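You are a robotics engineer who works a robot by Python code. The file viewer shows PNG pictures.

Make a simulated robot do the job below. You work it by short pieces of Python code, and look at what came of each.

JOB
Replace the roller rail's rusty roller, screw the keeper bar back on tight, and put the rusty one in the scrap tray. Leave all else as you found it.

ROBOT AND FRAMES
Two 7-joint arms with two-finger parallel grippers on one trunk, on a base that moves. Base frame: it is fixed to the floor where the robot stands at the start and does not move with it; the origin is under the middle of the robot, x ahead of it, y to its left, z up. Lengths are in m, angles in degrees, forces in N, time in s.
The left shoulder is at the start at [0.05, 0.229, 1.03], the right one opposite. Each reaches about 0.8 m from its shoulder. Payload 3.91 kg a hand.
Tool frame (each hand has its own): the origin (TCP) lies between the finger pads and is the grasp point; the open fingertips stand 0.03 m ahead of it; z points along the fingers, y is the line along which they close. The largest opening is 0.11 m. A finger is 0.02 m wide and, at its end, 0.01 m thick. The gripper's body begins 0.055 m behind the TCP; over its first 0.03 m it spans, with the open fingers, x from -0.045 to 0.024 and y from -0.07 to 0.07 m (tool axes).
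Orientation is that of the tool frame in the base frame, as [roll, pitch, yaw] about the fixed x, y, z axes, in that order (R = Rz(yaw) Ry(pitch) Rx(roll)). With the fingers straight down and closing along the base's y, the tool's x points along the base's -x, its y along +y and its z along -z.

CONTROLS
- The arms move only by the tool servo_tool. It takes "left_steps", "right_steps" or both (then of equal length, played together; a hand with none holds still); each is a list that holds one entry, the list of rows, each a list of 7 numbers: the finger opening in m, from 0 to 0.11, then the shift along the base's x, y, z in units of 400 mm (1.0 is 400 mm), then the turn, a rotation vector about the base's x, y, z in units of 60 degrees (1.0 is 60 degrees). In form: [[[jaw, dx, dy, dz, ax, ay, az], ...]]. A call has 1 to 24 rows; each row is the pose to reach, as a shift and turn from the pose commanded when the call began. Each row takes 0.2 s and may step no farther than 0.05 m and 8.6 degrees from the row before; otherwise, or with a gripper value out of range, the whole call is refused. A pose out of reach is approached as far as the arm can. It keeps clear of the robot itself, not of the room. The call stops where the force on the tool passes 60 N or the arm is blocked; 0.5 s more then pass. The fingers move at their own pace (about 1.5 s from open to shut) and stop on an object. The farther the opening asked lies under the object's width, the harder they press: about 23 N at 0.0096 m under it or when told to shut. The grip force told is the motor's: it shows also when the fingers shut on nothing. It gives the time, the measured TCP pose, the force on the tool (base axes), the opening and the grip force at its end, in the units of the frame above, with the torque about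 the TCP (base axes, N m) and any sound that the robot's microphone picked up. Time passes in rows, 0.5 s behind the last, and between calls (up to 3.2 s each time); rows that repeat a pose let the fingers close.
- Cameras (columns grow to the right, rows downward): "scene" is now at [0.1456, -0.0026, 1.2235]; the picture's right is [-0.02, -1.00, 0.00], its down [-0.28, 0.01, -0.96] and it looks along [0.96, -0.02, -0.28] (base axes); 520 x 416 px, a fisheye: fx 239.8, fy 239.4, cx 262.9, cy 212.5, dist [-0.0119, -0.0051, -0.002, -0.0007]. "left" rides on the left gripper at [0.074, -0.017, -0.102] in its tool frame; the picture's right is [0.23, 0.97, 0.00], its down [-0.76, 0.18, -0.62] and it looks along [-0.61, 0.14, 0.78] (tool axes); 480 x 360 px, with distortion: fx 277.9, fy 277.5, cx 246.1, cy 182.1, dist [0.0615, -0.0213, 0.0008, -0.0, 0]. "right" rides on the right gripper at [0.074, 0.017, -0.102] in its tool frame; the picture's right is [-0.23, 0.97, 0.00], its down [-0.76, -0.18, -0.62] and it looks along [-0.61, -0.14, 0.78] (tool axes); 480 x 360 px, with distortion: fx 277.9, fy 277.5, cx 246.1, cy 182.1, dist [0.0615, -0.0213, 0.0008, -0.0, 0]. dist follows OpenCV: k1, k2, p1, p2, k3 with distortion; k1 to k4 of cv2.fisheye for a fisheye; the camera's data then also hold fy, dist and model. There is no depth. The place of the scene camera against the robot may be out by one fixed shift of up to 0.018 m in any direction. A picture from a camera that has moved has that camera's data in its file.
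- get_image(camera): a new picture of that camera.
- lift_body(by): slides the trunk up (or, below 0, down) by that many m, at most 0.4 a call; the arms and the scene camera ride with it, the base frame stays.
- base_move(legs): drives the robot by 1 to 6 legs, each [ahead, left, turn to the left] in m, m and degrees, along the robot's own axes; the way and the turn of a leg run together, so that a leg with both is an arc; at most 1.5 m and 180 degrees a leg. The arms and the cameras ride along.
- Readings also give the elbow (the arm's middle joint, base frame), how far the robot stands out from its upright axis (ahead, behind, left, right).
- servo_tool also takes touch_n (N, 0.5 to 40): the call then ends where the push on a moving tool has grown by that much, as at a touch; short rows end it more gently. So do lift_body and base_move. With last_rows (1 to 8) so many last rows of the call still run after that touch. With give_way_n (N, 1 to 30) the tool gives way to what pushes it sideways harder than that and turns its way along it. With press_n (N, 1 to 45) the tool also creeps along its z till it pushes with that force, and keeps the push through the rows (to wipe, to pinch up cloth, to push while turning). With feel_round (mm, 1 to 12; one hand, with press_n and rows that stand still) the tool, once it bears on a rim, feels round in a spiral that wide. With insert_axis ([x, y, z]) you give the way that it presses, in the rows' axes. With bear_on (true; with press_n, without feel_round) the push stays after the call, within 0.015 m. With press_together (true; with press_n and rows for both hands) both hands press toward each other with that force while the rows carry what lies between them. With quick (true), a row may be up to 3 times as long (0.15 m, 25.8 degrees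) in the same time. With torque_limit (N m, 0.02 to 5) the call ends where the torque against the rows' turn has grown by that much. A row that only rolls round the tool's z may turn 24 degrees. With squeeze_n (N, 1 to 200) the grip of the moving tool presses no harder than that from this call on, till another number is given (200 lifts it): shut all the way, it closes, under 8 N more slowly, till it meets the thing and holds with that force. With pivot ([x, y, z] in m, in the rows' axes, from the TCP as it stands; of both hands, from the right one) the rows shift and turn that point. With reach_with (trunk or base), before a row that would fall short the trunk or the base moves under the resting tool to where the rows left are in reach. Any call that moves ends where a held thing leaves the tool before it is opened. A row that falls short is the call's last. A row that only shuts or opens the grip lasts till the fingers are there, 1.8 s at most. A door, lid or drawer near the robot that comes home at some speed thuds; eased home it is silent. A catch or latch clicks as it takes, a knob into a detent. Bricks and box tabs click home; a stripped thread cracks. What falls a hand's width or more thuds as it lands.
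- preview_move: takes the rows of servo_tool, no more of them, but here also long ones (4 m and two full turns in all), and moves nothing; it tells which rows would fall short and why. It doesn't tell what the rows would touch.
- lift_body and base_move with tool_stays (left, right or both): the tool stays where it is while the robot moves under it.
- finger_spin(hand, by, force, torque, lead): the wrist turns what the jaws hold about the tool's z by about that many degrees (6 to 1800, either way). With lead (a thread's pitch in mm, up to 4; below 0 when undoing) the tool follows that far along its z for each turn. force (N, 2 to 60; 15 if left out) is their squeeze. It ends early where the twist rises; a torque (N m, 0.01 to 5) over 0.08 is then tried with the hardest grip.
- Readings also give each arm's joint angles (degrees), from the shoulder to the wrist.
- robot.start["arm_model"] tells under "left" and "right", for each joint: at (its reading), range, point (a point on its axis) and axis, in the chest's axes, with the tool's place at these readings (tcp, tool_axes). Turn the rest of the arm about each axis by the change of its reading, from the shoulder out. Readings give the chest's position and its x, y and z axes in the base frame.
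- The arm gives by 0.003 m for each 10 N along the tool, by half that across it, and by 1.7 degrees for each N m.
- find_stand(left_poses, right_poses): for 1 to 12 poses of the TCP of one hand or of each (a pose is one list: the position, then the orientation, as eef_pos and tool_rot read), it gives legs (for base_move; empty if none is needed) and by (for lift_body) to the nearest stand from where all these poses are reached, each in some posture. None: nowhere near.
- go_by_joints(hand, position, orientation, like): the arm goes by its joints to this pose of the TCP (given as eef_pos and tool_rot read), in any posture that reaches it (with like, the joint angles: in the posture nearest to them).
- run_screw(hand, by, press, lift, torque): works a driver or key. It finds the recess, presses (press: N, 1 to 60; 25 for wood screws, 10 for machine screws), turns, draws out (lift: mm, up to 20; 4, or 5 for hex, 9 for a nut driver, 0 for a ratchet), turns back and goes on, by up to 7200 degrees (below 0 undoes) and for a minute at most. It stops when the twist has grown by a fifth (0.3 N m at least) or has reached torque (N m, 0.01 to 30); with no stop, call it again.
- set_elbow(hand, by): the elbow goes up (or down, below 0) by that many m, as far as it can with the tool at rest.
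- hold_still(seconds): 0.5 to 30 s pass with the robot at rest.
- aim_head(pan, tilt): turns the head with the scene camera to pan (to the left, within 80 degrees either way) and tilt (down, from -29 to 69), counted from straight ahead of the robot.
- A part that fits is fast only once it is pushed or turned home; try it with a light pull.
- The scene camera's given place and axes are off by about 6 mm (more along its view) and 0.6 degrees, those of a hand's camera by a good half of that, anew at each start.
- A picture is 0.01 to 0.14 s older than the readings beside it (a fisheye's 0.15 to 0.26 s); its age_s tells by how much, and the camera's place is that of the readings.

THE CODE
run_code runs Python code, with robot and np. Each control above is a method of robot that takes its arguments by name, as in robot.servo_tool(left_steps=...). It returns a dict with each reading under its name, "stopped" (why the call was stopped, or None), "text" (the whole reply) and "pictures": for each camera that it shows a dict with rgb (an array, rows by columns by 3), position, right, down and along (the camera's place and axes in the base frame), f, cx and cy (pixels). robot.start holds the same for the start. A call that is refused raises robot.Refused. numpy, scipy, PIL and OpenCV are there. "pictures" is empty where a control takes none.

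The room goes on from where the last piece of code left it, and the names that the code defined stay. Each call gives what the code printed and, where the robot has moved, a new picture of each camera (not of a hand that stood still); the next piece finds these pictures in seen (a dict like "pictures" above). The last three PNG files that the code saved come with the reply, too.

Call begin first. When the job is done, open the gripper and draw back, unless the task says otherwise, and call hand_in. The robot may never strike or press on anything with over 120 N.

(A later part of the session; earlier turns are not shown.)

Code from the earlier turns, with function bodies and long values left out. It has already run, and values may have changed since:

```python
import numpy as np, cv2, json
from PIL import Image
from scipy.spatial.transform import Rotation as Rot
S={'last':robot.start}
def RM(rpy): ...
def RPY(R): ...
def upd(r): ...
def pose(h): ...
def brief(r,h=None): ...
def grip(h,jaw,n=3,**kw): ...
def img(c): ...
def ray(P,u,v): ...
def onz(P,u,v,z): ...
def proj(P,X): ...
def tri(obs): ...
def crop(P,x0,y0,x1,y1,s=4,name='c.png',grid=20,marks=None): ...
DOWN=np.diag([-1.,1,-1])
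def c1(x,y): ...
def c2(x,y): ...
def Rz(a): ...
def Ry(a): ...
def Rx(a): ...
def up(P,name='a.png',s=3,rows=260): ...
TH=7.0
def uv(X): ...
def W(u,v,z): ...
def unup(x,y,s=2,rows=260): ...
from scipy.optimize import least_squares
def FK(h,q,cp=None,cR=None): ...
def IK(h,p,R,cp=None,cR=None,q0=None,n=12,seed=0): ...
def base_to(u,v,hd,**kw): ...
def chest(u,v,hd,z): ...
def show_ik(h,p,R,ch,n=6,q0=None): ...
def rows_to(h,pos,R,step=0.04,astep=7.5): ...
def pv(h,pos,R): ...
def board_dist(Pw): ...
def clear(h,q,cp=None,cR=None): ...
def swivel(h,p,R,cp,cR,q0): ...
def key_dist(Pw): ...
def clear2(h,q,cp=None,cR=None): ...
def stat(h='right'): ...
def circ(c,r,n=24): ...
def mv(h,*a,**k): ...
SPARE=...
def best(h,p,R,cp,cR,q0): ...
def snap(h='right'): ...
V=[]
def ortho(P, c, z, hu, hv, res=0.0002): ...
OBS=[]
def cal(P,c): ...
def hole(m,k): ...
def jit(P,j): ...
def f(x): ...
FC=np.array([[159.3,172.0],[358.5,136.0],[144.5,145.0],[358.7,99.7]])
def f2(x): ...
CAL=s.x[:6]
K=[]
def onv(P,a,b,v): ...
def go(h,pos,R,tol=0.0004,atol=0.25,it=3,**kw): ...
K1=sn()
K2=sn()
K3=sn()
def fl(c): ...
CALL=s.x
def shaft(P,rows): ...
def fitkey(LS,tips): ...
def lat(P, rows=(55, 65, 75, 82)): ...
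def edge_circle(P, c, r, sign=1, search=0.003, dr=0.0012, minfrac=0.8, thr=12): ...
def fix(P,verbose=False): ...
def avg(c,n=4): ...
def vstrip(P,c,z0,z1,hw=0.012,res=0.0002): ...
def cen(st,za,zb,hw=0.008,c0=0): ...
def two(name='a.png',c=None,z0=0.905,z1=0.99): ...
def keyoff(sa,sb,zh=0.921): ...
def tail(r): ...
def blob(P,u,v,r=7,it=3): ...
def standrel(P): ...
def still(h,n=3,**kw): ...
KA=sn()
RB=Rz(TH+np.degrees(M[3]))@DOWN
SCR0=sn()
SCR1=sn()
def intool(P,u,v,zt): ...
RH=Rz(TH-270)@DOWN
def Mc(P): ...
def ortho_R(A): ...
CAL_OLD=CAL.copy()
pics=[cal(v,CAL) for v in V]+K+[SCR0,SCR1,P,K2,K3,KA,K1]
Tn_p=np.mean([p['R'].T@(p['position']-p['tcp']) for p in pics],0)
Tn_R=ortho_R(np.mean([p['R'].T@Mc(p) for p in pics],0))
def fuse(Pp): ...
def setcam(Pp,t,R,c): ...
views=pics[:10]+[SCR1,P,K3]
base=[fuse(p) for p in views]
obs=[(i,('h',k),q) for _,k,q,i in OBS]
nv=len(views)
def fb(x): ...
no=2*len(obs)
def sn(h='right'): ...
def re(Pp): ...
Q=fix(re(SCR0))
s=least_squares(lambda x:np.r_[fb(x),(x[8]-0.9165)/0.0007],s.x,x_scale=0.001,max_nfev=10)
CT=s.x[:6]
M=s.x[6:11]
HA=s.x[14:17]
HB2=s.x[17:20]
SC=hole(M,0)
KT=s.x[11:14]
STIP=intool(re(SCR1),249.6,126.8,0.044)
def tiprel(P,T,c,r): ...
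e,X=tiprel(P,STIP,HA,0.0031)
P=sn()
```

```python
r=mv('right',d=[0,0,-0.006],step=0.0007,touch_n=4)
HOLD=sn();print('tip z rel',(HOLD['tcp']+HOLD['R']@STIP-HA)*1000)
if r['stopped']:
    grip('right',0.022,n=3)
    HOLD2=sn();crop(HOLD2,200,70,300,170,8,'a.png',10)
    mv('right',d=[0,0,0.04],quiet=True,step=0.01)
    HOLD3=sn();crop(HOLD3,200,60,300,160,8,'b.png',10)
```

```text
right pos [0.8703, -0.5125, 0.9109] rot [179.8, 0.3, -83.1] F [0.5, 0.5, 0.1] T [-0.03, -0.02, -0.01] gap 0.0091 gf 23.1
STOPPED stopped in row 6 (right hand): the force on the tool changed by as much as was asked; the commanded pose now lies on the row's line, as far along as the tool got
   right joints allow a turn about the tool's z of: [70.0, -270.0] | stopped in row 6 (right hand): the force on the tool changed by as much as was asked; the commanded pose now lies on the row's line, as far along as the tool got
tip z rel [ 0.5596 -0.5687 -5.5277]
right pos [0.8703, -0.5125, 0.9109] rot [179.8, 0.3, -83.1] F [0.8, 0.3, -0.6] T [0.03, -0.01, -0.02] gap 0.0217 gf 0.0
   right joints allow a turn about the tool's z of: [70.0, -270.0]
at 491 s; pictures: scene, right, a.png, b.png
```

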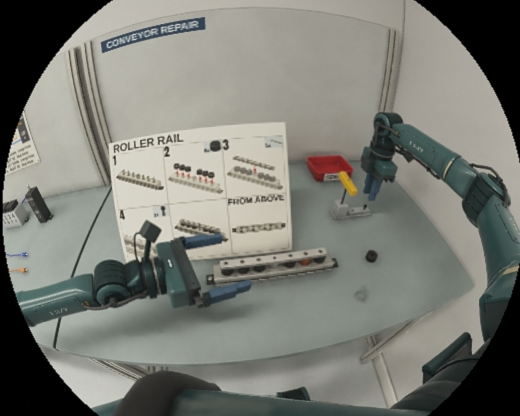

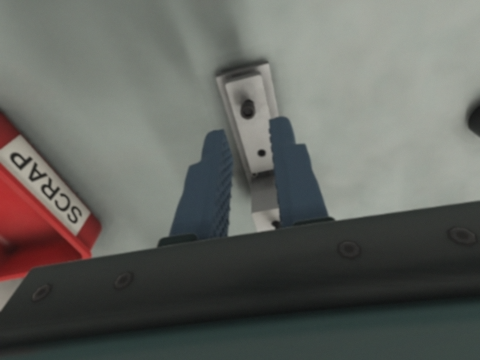

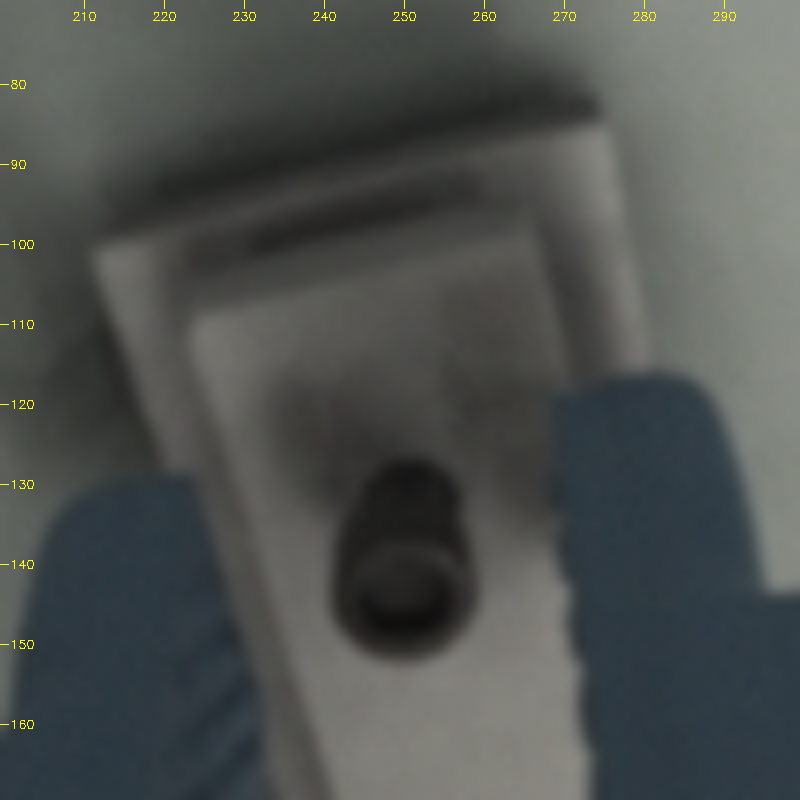

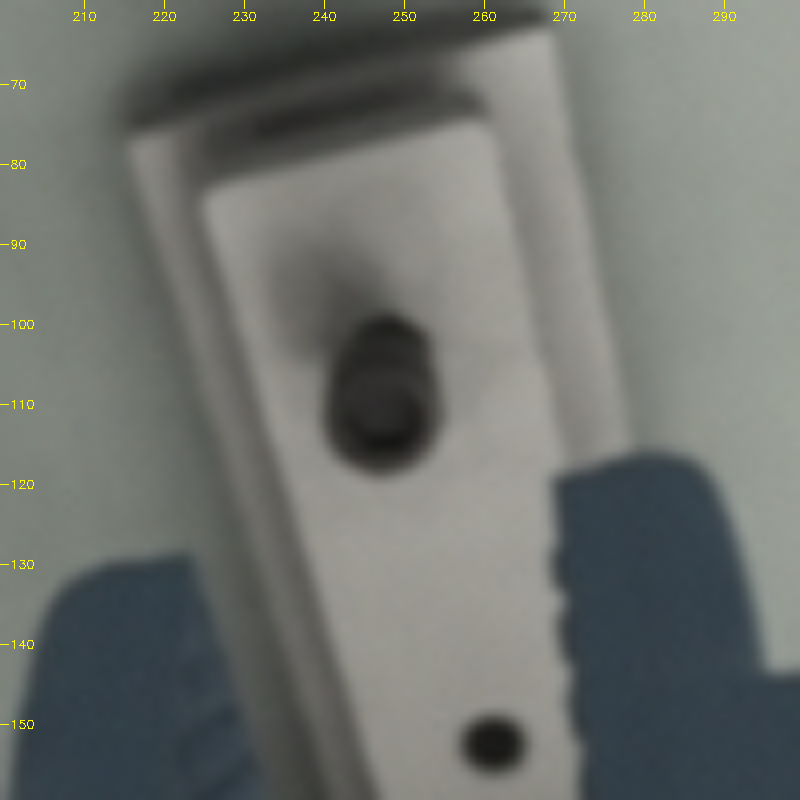

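```python
mv('right',W(0.80,-0.63,1.05),RH,quiet=True,step=0.025)
mv('right',W(0.70,-0.60,1.06),Rz(TH-190)@DOWN,quiet=True,step=0.03,astep=8.4)
RBAR=Rz(TH+np.degrees(M[3])-90)@DOWN
mv('right',W(0.63,-0.40,1.03),RBAR,quiet=True,step=0.03,astep=8.4,jaw=0.04)
mv('right',[SC[0],SC[1],0.985],RBAR,quiet=True,step=0.02);stat()
P=sn();Q=fix(P,True);print('tcp rel',uv(Q['tcp']-SC)*1000,RPY(Q['R']),RPY(RBAR))
# front face of the bar, rectified from an earlier frontal picture
def front(P,u,v0,v1,z0,z1,res=0.0002):
    vs=np.arange(v0,v1,-res);zs=np.arange(z1,z0,-res);Z,Vv=np.meshgrid(zs,vs,indexing='ij')
    X=(Rz(TH)@np.stack([u-(Vv.ravel()-M[1])*np.tan(M[3]),Vv.ravel(),Z.ravel()])).T
    q=proj(P,X).reshape(*Z.shape,2).astype(np.float32);im=cv2.remap(P['rgb'],q[...,0],q[...,1],cv2.INTER_CUBIC)
    for z in np.arange(np.ceil(z0*200)/200,z1,0.005): y=int((z1-z)/res);cv2.line(im,(0,y),(10,y),(255,0,255),1);cv2.putText(im,'%.3f'%z,(12,y+4),0,.35,(255,255,0),1)
    return im
Q2=fix(re(pics[2]))
Image.fromarray(np.vstack([front(Q2,M[0]-0.0095,-0.19,-0.44,0.87,0.93),ortho(Q2,SC,M[2],0.018,0.125)[:, :1250]])).save('a.png')
```

```text
tcp [ 0.6352 -0.3137  0.9852] q [80.1, 39.7, -77.7, 110.5, -94.8, 98.1, -13.8] elb [ 0.55  -0.597  1.133] clear [0.195 0.226] chest z 1.173
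3 [ 0.06 -0.64  0.  ] 4.56 0.06 1.0 True
4 [-0.01 -0.89  0.  ] 4.21 0.31 1.0 True
5 [-0.04 -0.81  0.  ] 4.18 0.2 1.0 True
tcp rel [ 0.1345 -0.5325 69.8496] [-179.8504   -0.2122   98.191 ] [180.       0.      98.1461]
at 499 s; pictures: scene, right, a.png
```

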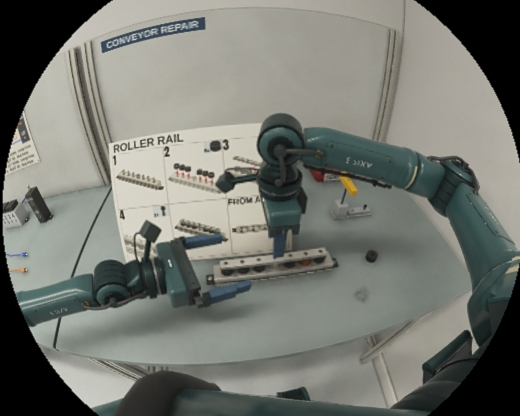

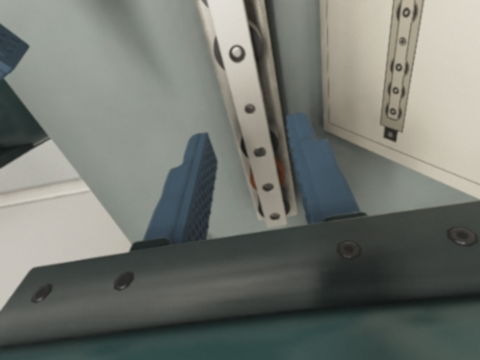

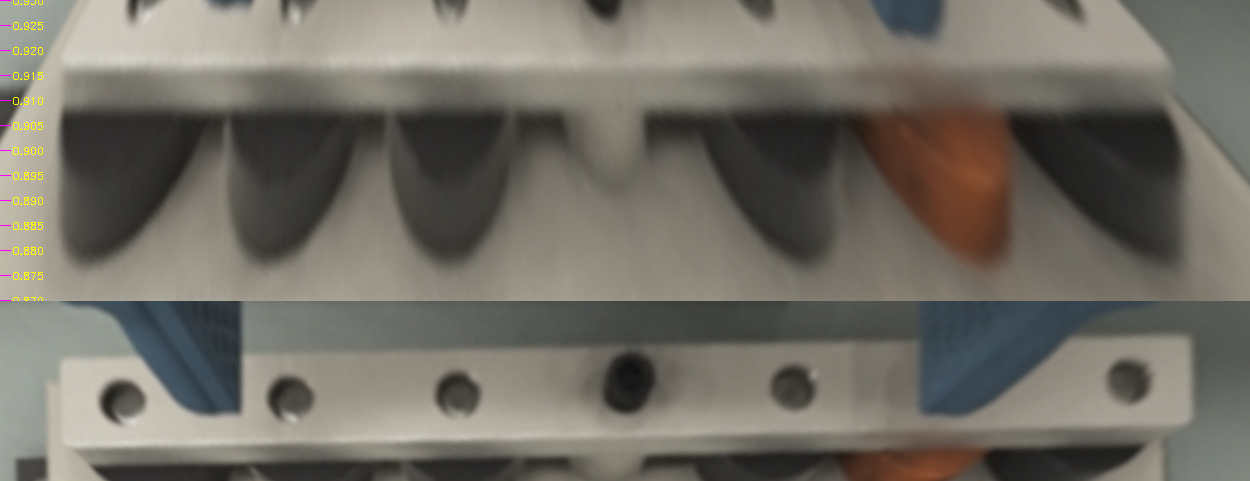

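```python
d=SC-Q['tcp'];d[2]=0.9395-Q['tcp'][2]
mv('right',d=d*[1,1,0.75],quiet=True,step=0.012,jaw=0.032)
P=sn();Q=fix(P);print('tcp rel',uv(Q['tcp']-SC)*1000,Q['n'])
d=SC-Q['tcp'];d[2]=0.9395-Q['tcp'][2]
mv('right',d=d,step=0.003,touch_n=4)
P=sn();Q=fix(P);print('tcp rel',uv(Q['tcp']-SC)*1000,Q['n'],Q['tcp'][2],RPY(Q['R']))
BAR_OPEN=P
Pl=sn('left');crop(Pl,190,30,310,140,8,'b.png',10)
```

```text
tcp rel [ 0.3957 -0.5191 33.9052] 2
right pos [0.6677, -0.2309, 0.9401] rot [-179.8, -0.3, 98.1] F [-0.2, -0.4, -1.0] T [0.01, -0.01, 0.02] gap 0.0322 gf 0.0
   right joints allow a turn about the tool's z of: [190.0, -150.0]
tcp rel [-0.2612  1.7072 24.3559] 2 0.9399554697921751 [-179.8309   -0.262    98.1251]
at 503 s; pictures: scene, right, b.png
```

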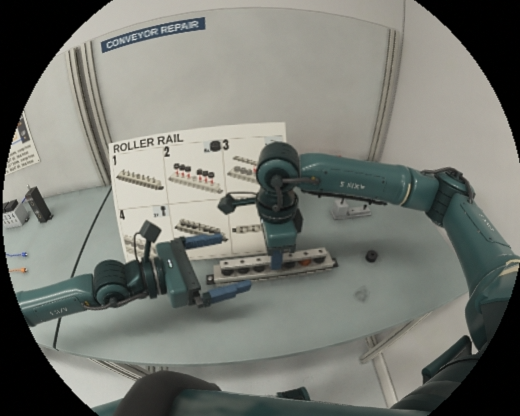

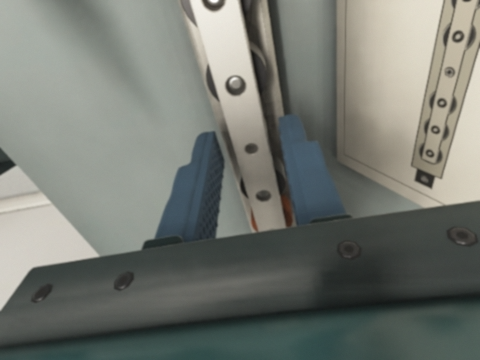

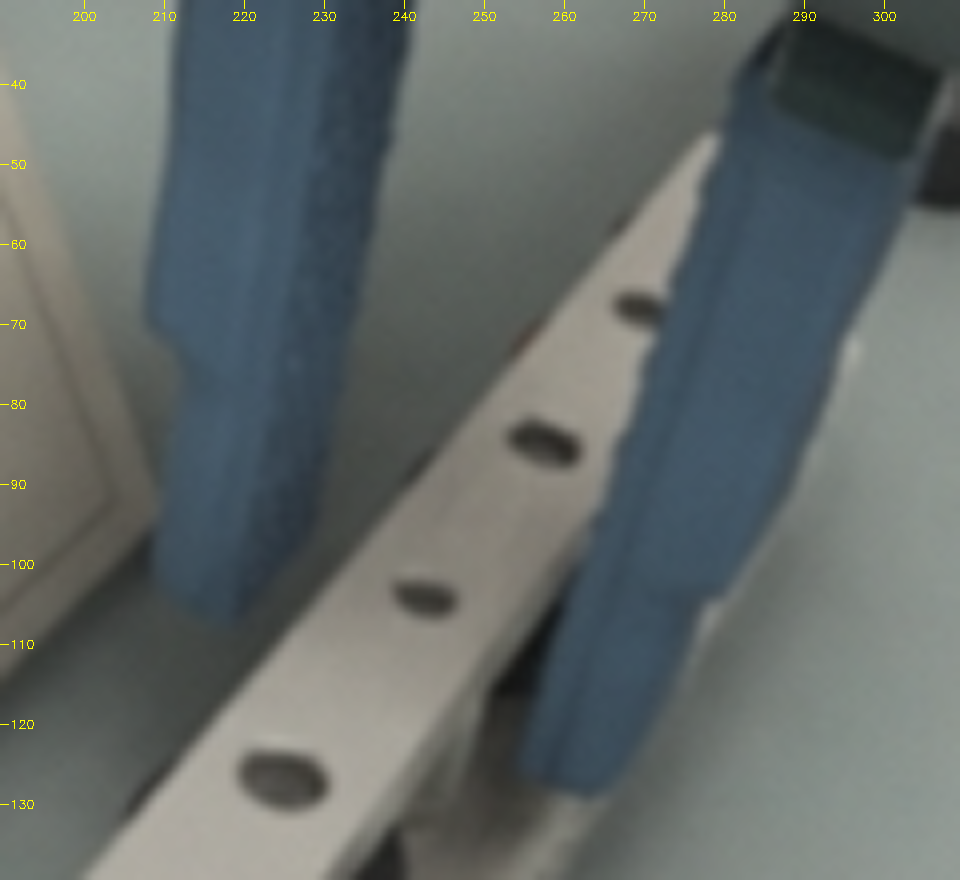

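```python
mv('right',d=W(0,-0.001,-0.0005),quiet=True)
grip('right',0.0,n=3)
BAR0=sn();BAR0L=sn('left');BAR0S=avg('scene',4)
r=mv('right',d=[0,0,0.012],step=0.0015,touch_n=6)
BAR1=sn();BAR1L=sn('left')
if not r['stopped']:
    r=mv('right',d=[0,0,0.025],step=0.005,touch_n=6)
BAR2=sn();BAR2L=sn('left')
crop(BAR1L,130,20,330,230,4,'a.png',10);crop(BAR2L,130,0,330,230,4,'b.png',10)
```

```text
right pos [0.668, -0.2328, 0.9396] rot [-179.8, -0.3, 98.1] F [0.7, 0.3, 0.2] T [-0.01, 0.03, 0.02] gap 0.0176 gf 22.5
   right joints allow a turn about the tool's z of: [190.0, -150.0]
right pos [0.668, -0.2308, 0.9522] rot [-179.8, -0.3, 98.1] F [-0.5, -0.4, -1.0] T [-0.02, 0.02, 0.01] gap 0.0176 gf 23.1
   right joints allow a turn about the tool's z of: [190.0, -150.0]
right pos [0.6683, -0.2305, 0.9755] rot [-179.9, -0.3, 98.1] F [-0.3, 0.5, -0.7] T [-0.02, -0.01, 0.0] gap 0.0176 gf 22.9
   right joints allow a turn about the tool's z of: [190.0, -150.0]
at 512 s; pictures: scene, right, a.png, b.png
```

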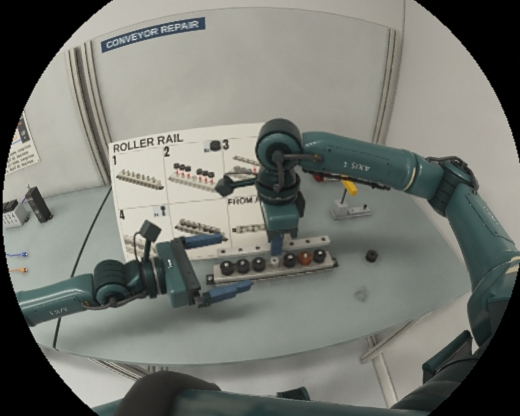

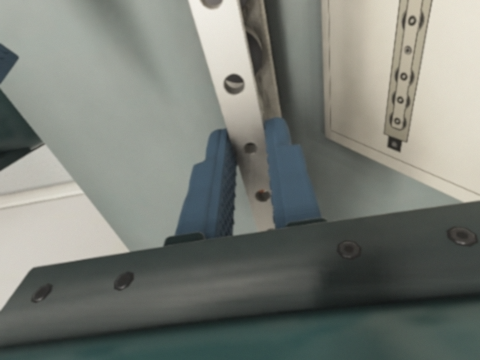

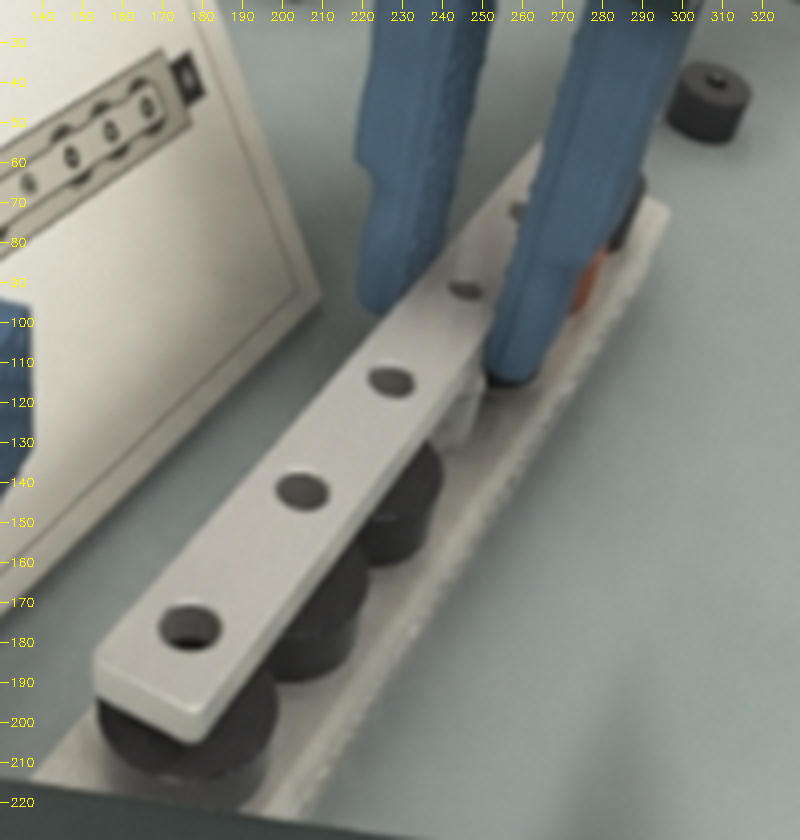

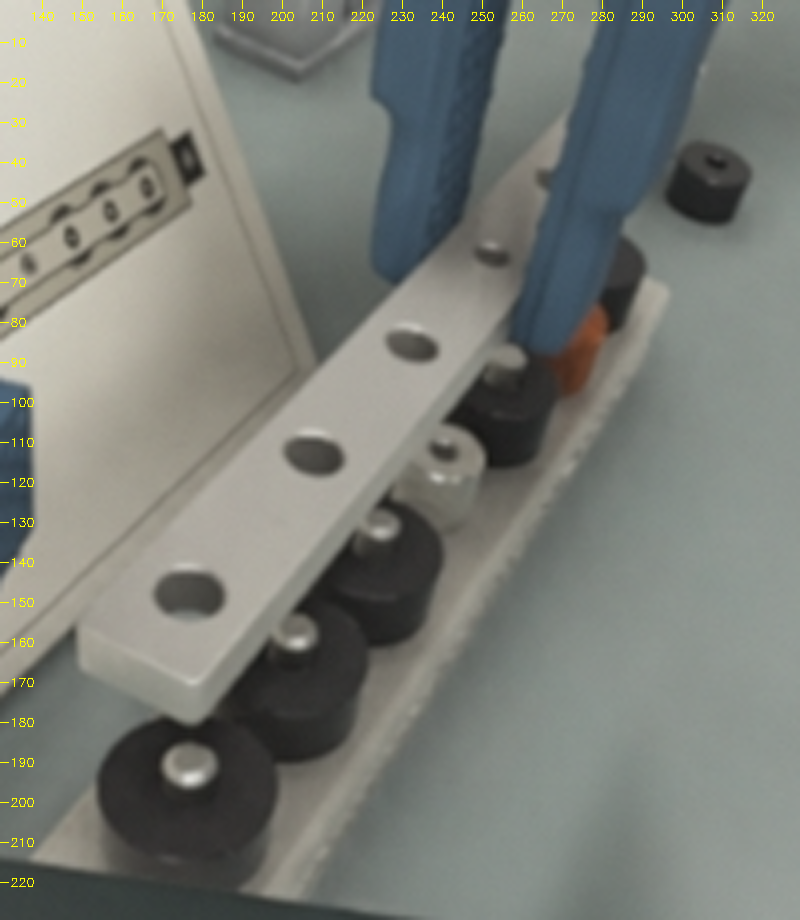

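```python
mv('right',W(0.636,-0.44,0.985),RBAR,quiet=True,step=0.025)
mv('right',W(0.545,-0.44,0.975),RBAR,quiet=True,step=0.025)
mv('right',W(0.545,-0.44,0.905),RBAR,quiet=True,step=0.015);stat()
r=mv('right',d=[0,0,-0.02],step=0.0015,touch_n=3.5)
BARP=sn();print(uv(BARP['tcp']))
if r['stopped']:
    grip('right',0.036,n=3)
    BARP2=sn()
    mv('right',d=[0,0,0.06],quiet=True,step=0.015)
```

```text
tcp [ 0.5483 -0.44    0.9069] q [66.5, 69.5, -82.3, 133.2, -105.9, 85.3, -19.8] elb [ 0.436 -0.716  1.128] clear [0.235 0.237] chest z 1.1754
right pos [0.5959, -0.37, 0.8911] rot [-179.9, 0.2, 98.2] F [0.2, -0.1, -1.1] T [0.01, -0.01, -0.01] gap 0.0176 gf 23.6
STOPPED stopped in row 13 (right hand): the force on the tool changed by as much as was asked; the commanded pose now lies on the row's line, as far along as the tool got
   right joints allow a turn about the tool's z of: [190.0, -150.0] | stopped in row 13 (right hand): the force on the tool changed by as much as was asked; the commanded pose now lies on the row's line, as far along as the tool got
[ 0.5475 -0.4398  0.8916]
right pos [0.5962, -0.3702, 0.8911] rot [179.9, -0.3, 98.2] F [-0.4, 0.2, 0.1] T [-0.01, -0.01, -0.01] gap 0.0358 gf 0.1
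   right joints allow a turn about the tool's z of: [190.0, -150.0]
at 522 s; pictures: scene, right
```

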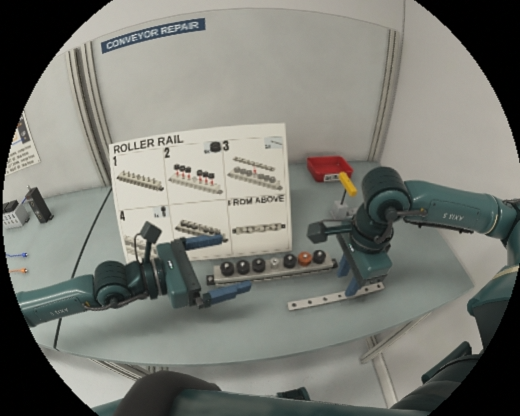

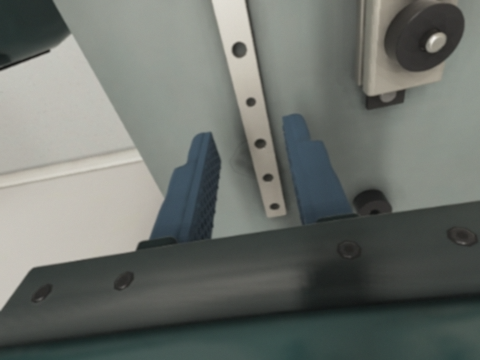

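```python
P5=hole(M,5)
mv('right',W(0.58,-0.42,1.0),RBAR,quiet=True,step=0.025,jaw=0.044)
PV_=[]
mv('right',[SC[0]-0.005,SC[1]-0.02,1.0],RB,quiet=True,step=0.025,astep=8.4);PV_.append(sn())
mv('right',[P5[0],P5[1],0.985],Rz(TH-45)@DOWN,quiet=True,step=0.025,astep=8.4);PV_.append(sn())
mv('right',[P5[0],P5[1],0.965],RBAR,quiet=True,step=0.02,astep=8.4);PV_.append(sn());stat()
Image.fromarray(np.vstack([ortho(v,SC,0.913,0.024,0.13) for v in PV_])).save('a.png')
crop(PV_[2],170,0,340,200,5,'b.png',10)
Pl=sn('left');RAILL=Pl;crop(Pl,140,30,320,220,5,'c.png',10)
```

```text
tcp [ 0.6356 -0.3815  0.9659] q [75.4, 51.7, -75.7, 114.8, -97.0, 96.3, -21.8] elb [ 0.511 -0.652  1.126] clear [0.186 0.22 ] chest z 1.1739
at 532 s; pictures: scene, right, a.png, b.png, c.png
```

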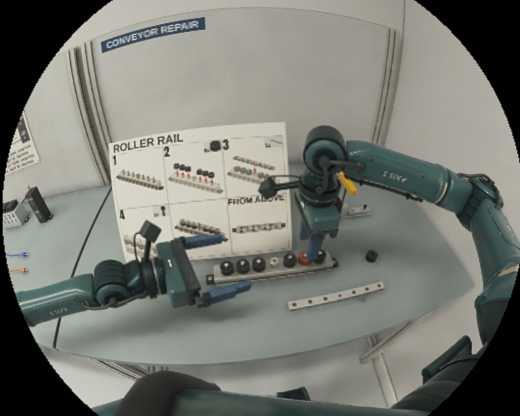

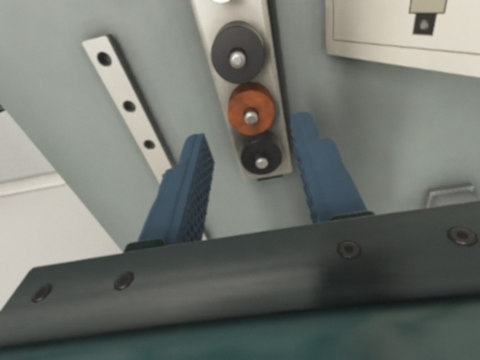

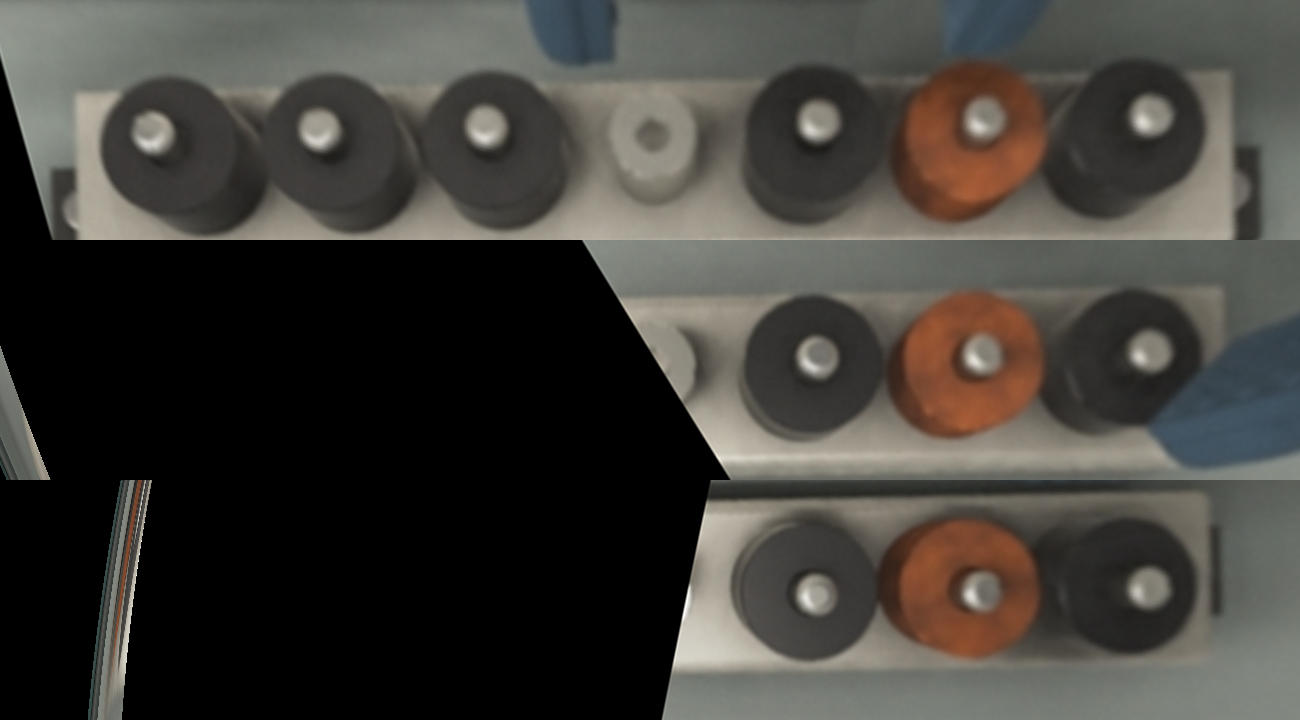

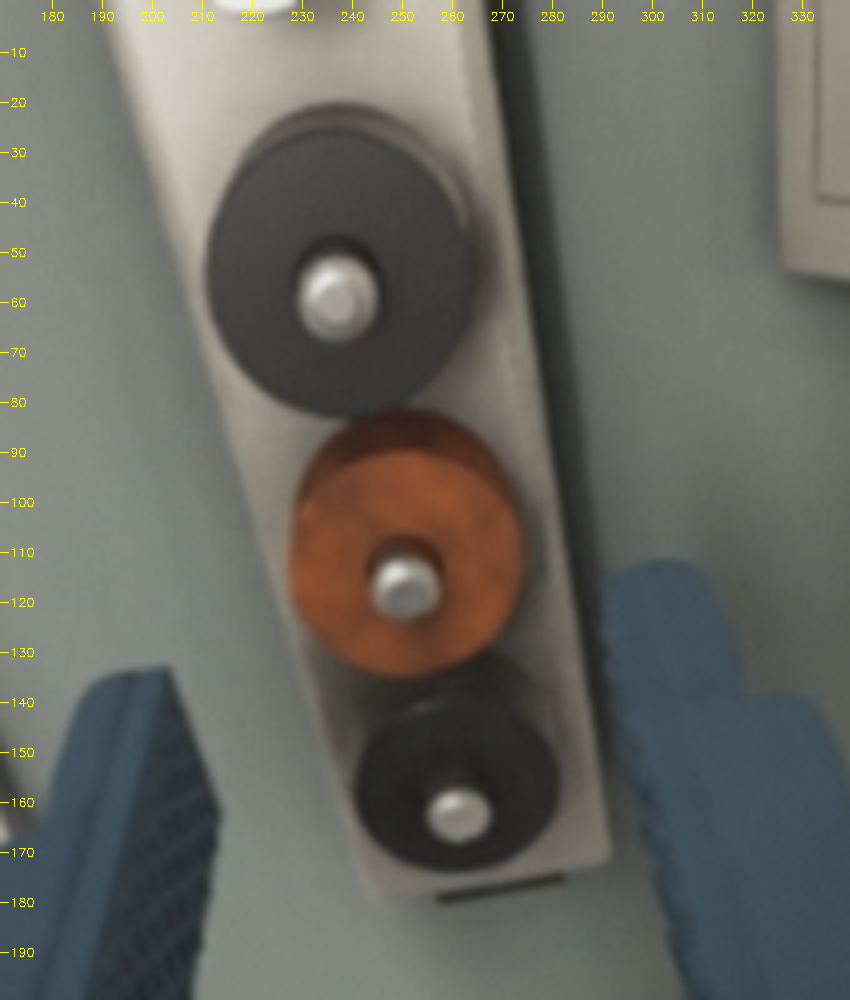

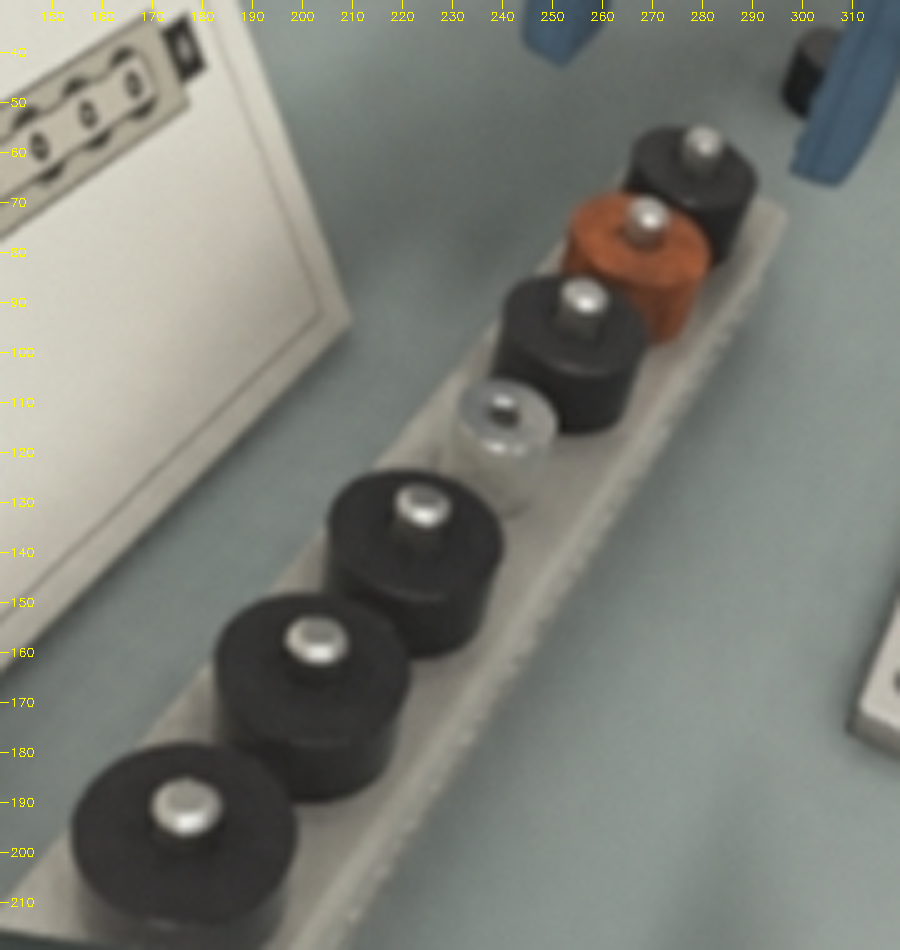

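```python
ZP=0.912
def pin(k): X=hole(M,k).copy();X[2]=ZP;return X
def fixp(P,ks=range(1,7),verbose=False):
    ob=[]
    for k in ks:
        X=pin(k);q=proj(P,X)[0]
        if not(10<q[0]<470 and 10<q[1]<205) or (X-P['position'])@P['along']/np.linalg.norm(X-P['position'])<0.6: continue
        r=edge_circle(P,X,0.004,sign=-1)
        if r is None: continue
        good=r[3]>0.8 and r[2]<0.45 and abs(r[1]-0.004)<0.0007
        if verbose: print(k,(uv(r[0]-X)*1000).round(2),round(r[1]*1000,2),round(r[2],2),round(r[3],2),good)
        if good: ob.append((X,proj(P,r[0])[0]))
    def fj(j): 
        Q=jit(P,j);return np.r_[np.ravel([(proj(Q,X)[0]-q)/0.4 for X,q in ob]),j[:3]/np.array([0.001,0.001,0.0005]),j[3:]/0.0015]
    j=least_squares(fj,np.zeros(6),x_scale=0.001).x
    Q=jit(P,j);Q['tcp']=P['tcp']+j[:3];Q['R']=Rot.from_rotvec(j[3:]).as_matrix()@P['R'];Q['n']=len(ob);return Q
for v in PV_: Q=fixp(v,verbose=True)
d=P5-Q['tcp'];print(uv(d)*1000);d[2]=0.945-Q['tcp'][2]
mv('right',d=d,quiet=True,step=0.01)
P=sn();Q=fixp(P);d=P5-Q['tcp'];print(uv(d)*1000,Q['n']);d[2]=0.923-Q['tcp'][2]
r=mv('right',d=d,step=0.004,touch_n=4)
P=sn();Q=fixp(P);print(uv(P5-Q['tcp'])*1000,Q['n'],Q['tcp'][2]);crop(P,170,30,340,220,5,'a.png',10)
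Pl=sn('left');crop(Pl,210,20,320,130,8,'b.png',10)
```

```text
1 [ 0.14 -0.56  0.  ] 4.01 0.1 1.0 True
2 [ 0.05 -0.51  0.  ] 3.94 0.09 1.0 True
3 [-0.02 -0.54  0.  ] 3.98 0.08 1.0 True
4 [-0.29 -0.32  0.  ] 4.03 0.07 1.0 True
5 [-0.28 -0.12  0.  ] 3.92 0.1 1.0 True
6 [-0.53 -0.12  0.  ] 4.04 0.13 1.0 True
4 [ 0.36 -0.16  0.  ] 4.04 0.14 1.0 True
5 [0.21 0.26 0.  ] 3.74 0.17 1.0 True
6 [0.09 0.01 0.  ] 4.1 0.12 1.0 True
4 [0.49 0.22 0.  ] 3.74 0.27 1.0 True
5 [0.45 0.28 0.  ] 3.81 0.19 1.0 True
6 [0.4  0.16 0.  ] 4.08 0.07 1.0 True
[  0.9657   1.338  -50.4078]
[  0.2018  -0.0222 -29.4908] 3
right pos [0.6788, -0.3007, 0.9237] rot [-179.9, 0.0, 98.1] F [0.4, 0.2, -0.2] T [-0.02, 0.03, -0.01] gap 0.0436 gf 0.0
   right joints allow a turn about the tool's z of: [200.0, -150.0]
[-0.0553 -0.0032 -8.2099] 2 0.9238094256069799
at 536 s; pictures: scene, right, a.png, b.png
```

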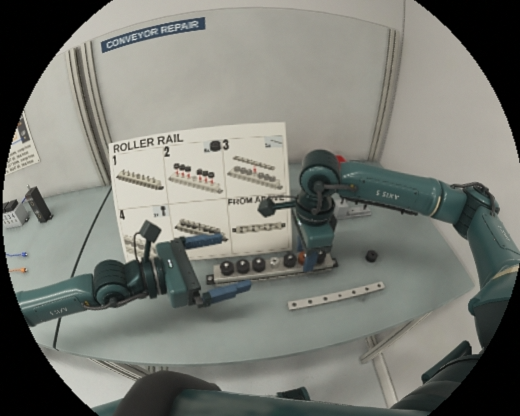

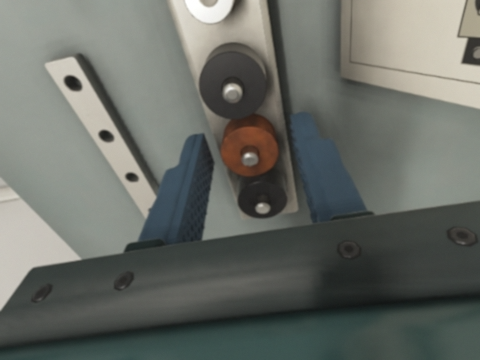

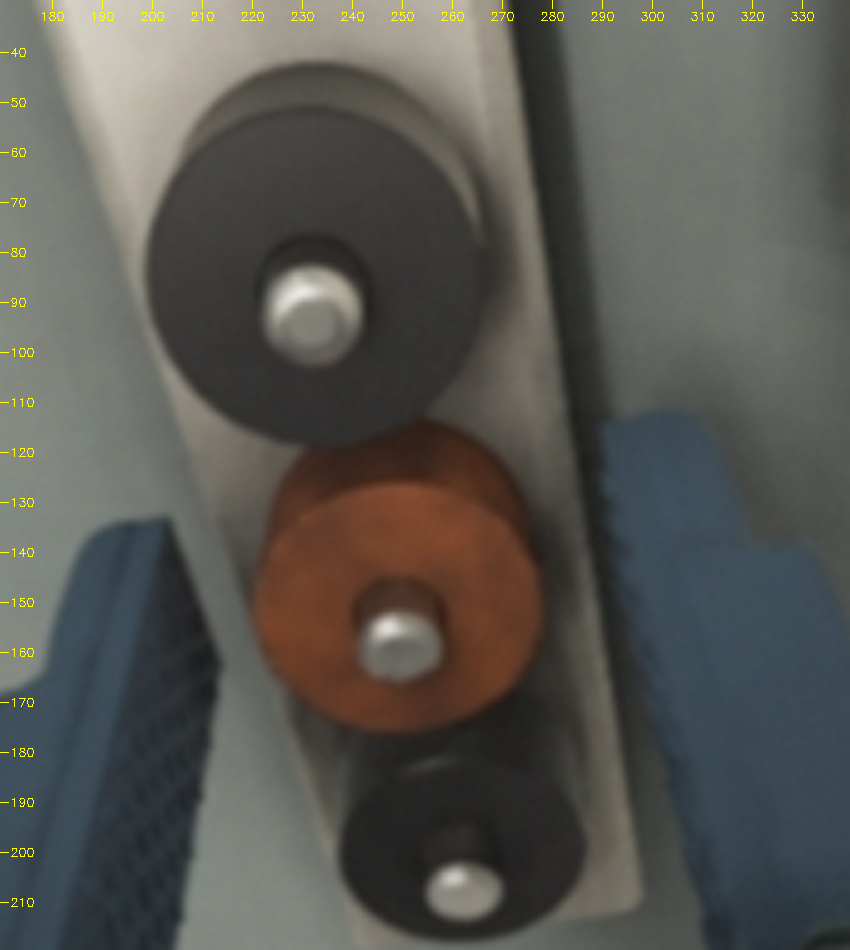

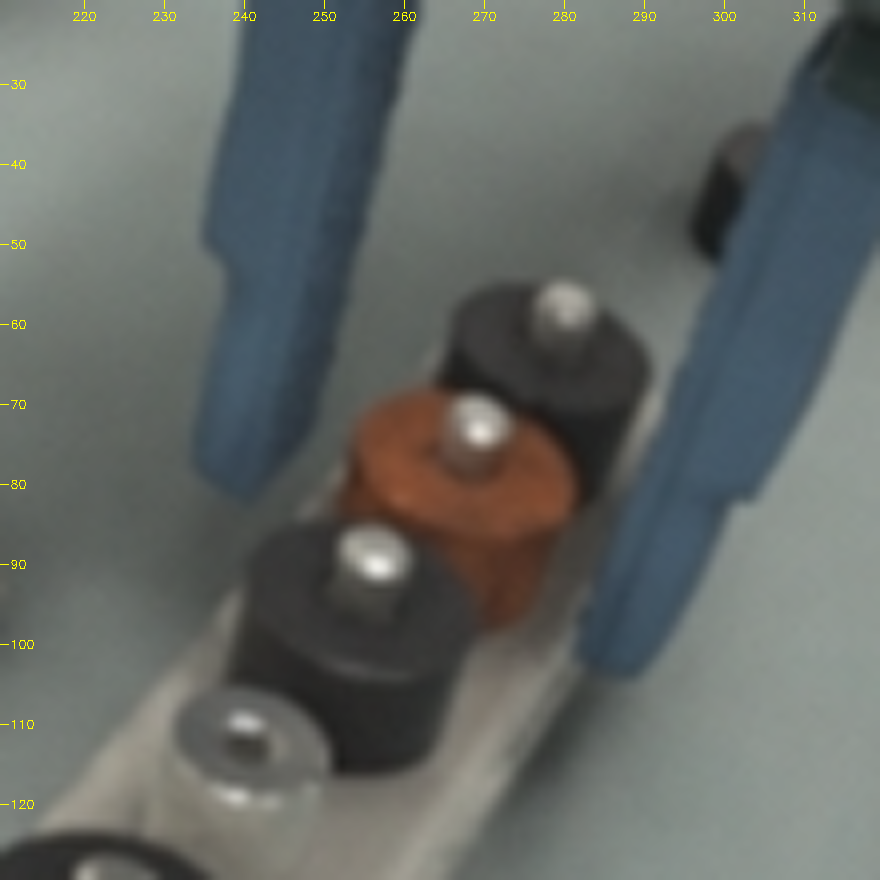

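```python
grip('right',0.0,n=3)
RU0=sn()
r=mv('right',d=[0,0,0.028],step=0.002,touch_n=10)
RU1=sn();RU1L=sn('left')
crop(RU1,170,30,340,220,5,'a.png',10);crop(RU1L,210,10,320,120,8,'b.png',10)
```

```text
right pos [0.6773, -0.2993, 0.922] rot [-179.9, 0.0, 98.1] F [0.1, -0.6, -0.5] T [0.0, 0.02, 0.01] gap 0.0284 gf 23.1
   right joints allow a turn about the tool's z of: [200.0, -150.0]
right pos [0.6799, -0.2984, 0.9517] rot [-179.9, 0.0, 98.1] F [-0.1, 0.5, -0.9] T [0.0, 0.0, -0.02] gap 0.0284 gf 23.4
   right joints allow a turn about the tool's z of: [190.0, -150.0]
at 542 s; pictures: scene, right, a.png, b.png
```

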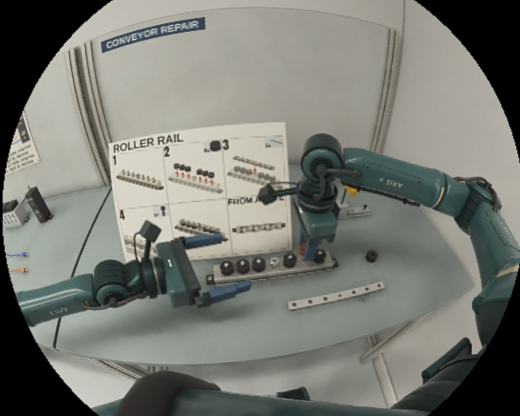

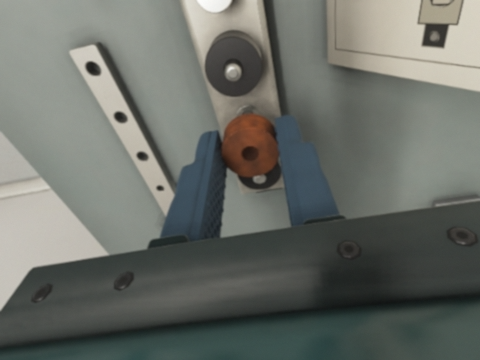

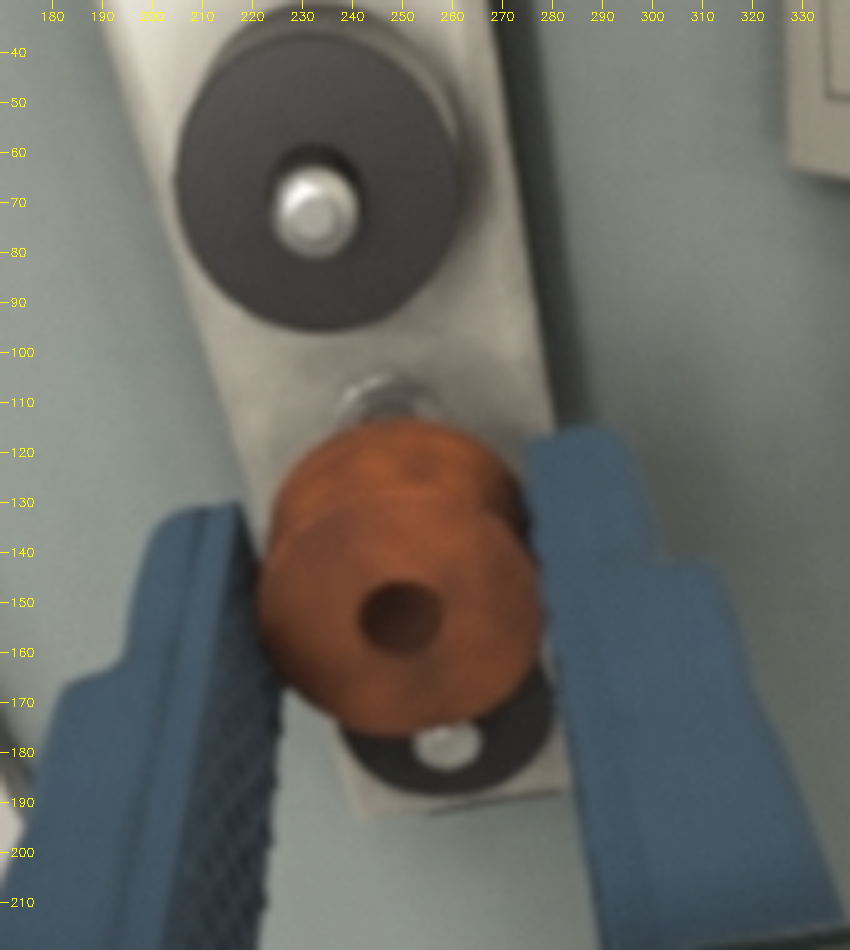

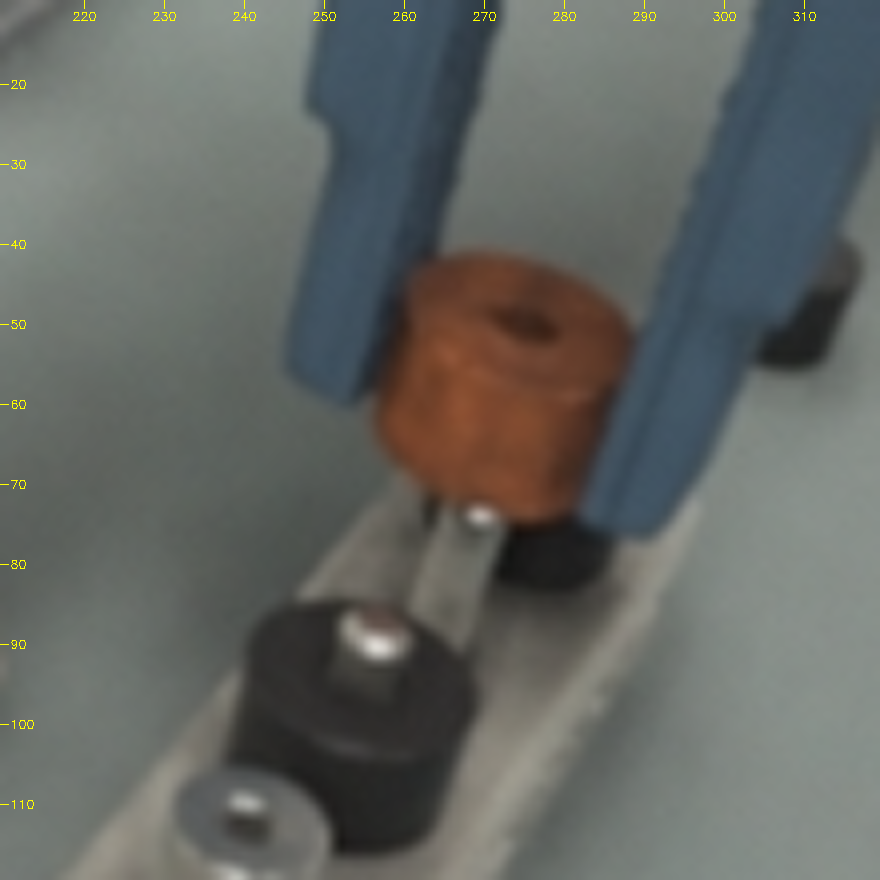

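```python
mv('right',d=[0,0,0.025],quiet=True,step=0.012)
mv('right',W(0.635,-0.635,0.965),RBAR,quiet=True,step=0.03)
mv('right',W(0.635,-0.635,0.908),RBAR,quiet=True,step=0.015);stat()
r=mv('right',d=[0,0,-0.022],step=0.0015,touch_n=3.5)
RUP=sn();print(uv(RUP['tcp']))
if r['stopped']:
    grip('right',0.046,n=3)
    mv('right',d=[0,0,0.04],quiet=True,step=0.015)
    mv('right',[SPARE[0],SPARE[1],0.935],RBAR,quiet=True,step=0.02)
    P=sn();crop(P,170,30,340,220,5,'a.png',10)
```

```text
tcp [ 0.6342 -0.6339  0.9088] q [62.1, 85.2, -74.7, 104.6, -95.7, 78.2, -63.8] elb [ 0.363 -0.749  1.161] clear [0.305 0.19 ] chest z 1.1777
right pos [0.7055, -0.5513, 0.8925] rot [179.7, 0.1, 98.2] F [0.0, 0.1, -0.1] T [-0.03, 0.01, -0.02] gap 0.0284 gf 23.1
STOPPED stopped in row 14 (right hand): the force on the tool changed by as much as was asked; the commanded pose now lies on the row's line, as far along as the tool got
   right joints allow a turn about the tool's z of: [230.0, -100.0] | stopped in row 14 (right hand): the force on the tool changed by as much as was asked; the commanded pose now lies on the row's line, as far along as the tool got
[ 0.6341 -0.6333  0.8927]
right pos [0.7055, -0.5514, 0.8925] rot [179.7, 0.1, 98.2] F [0.4, 0.0, -0.7] T [-0.03, 0.01, -0.01] gap 0.0462 gf 0.1
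   right joints allow a turn about the tool's z of: [230.0, -100.0]
at 554 s; pictures: scene, right, a.png
```

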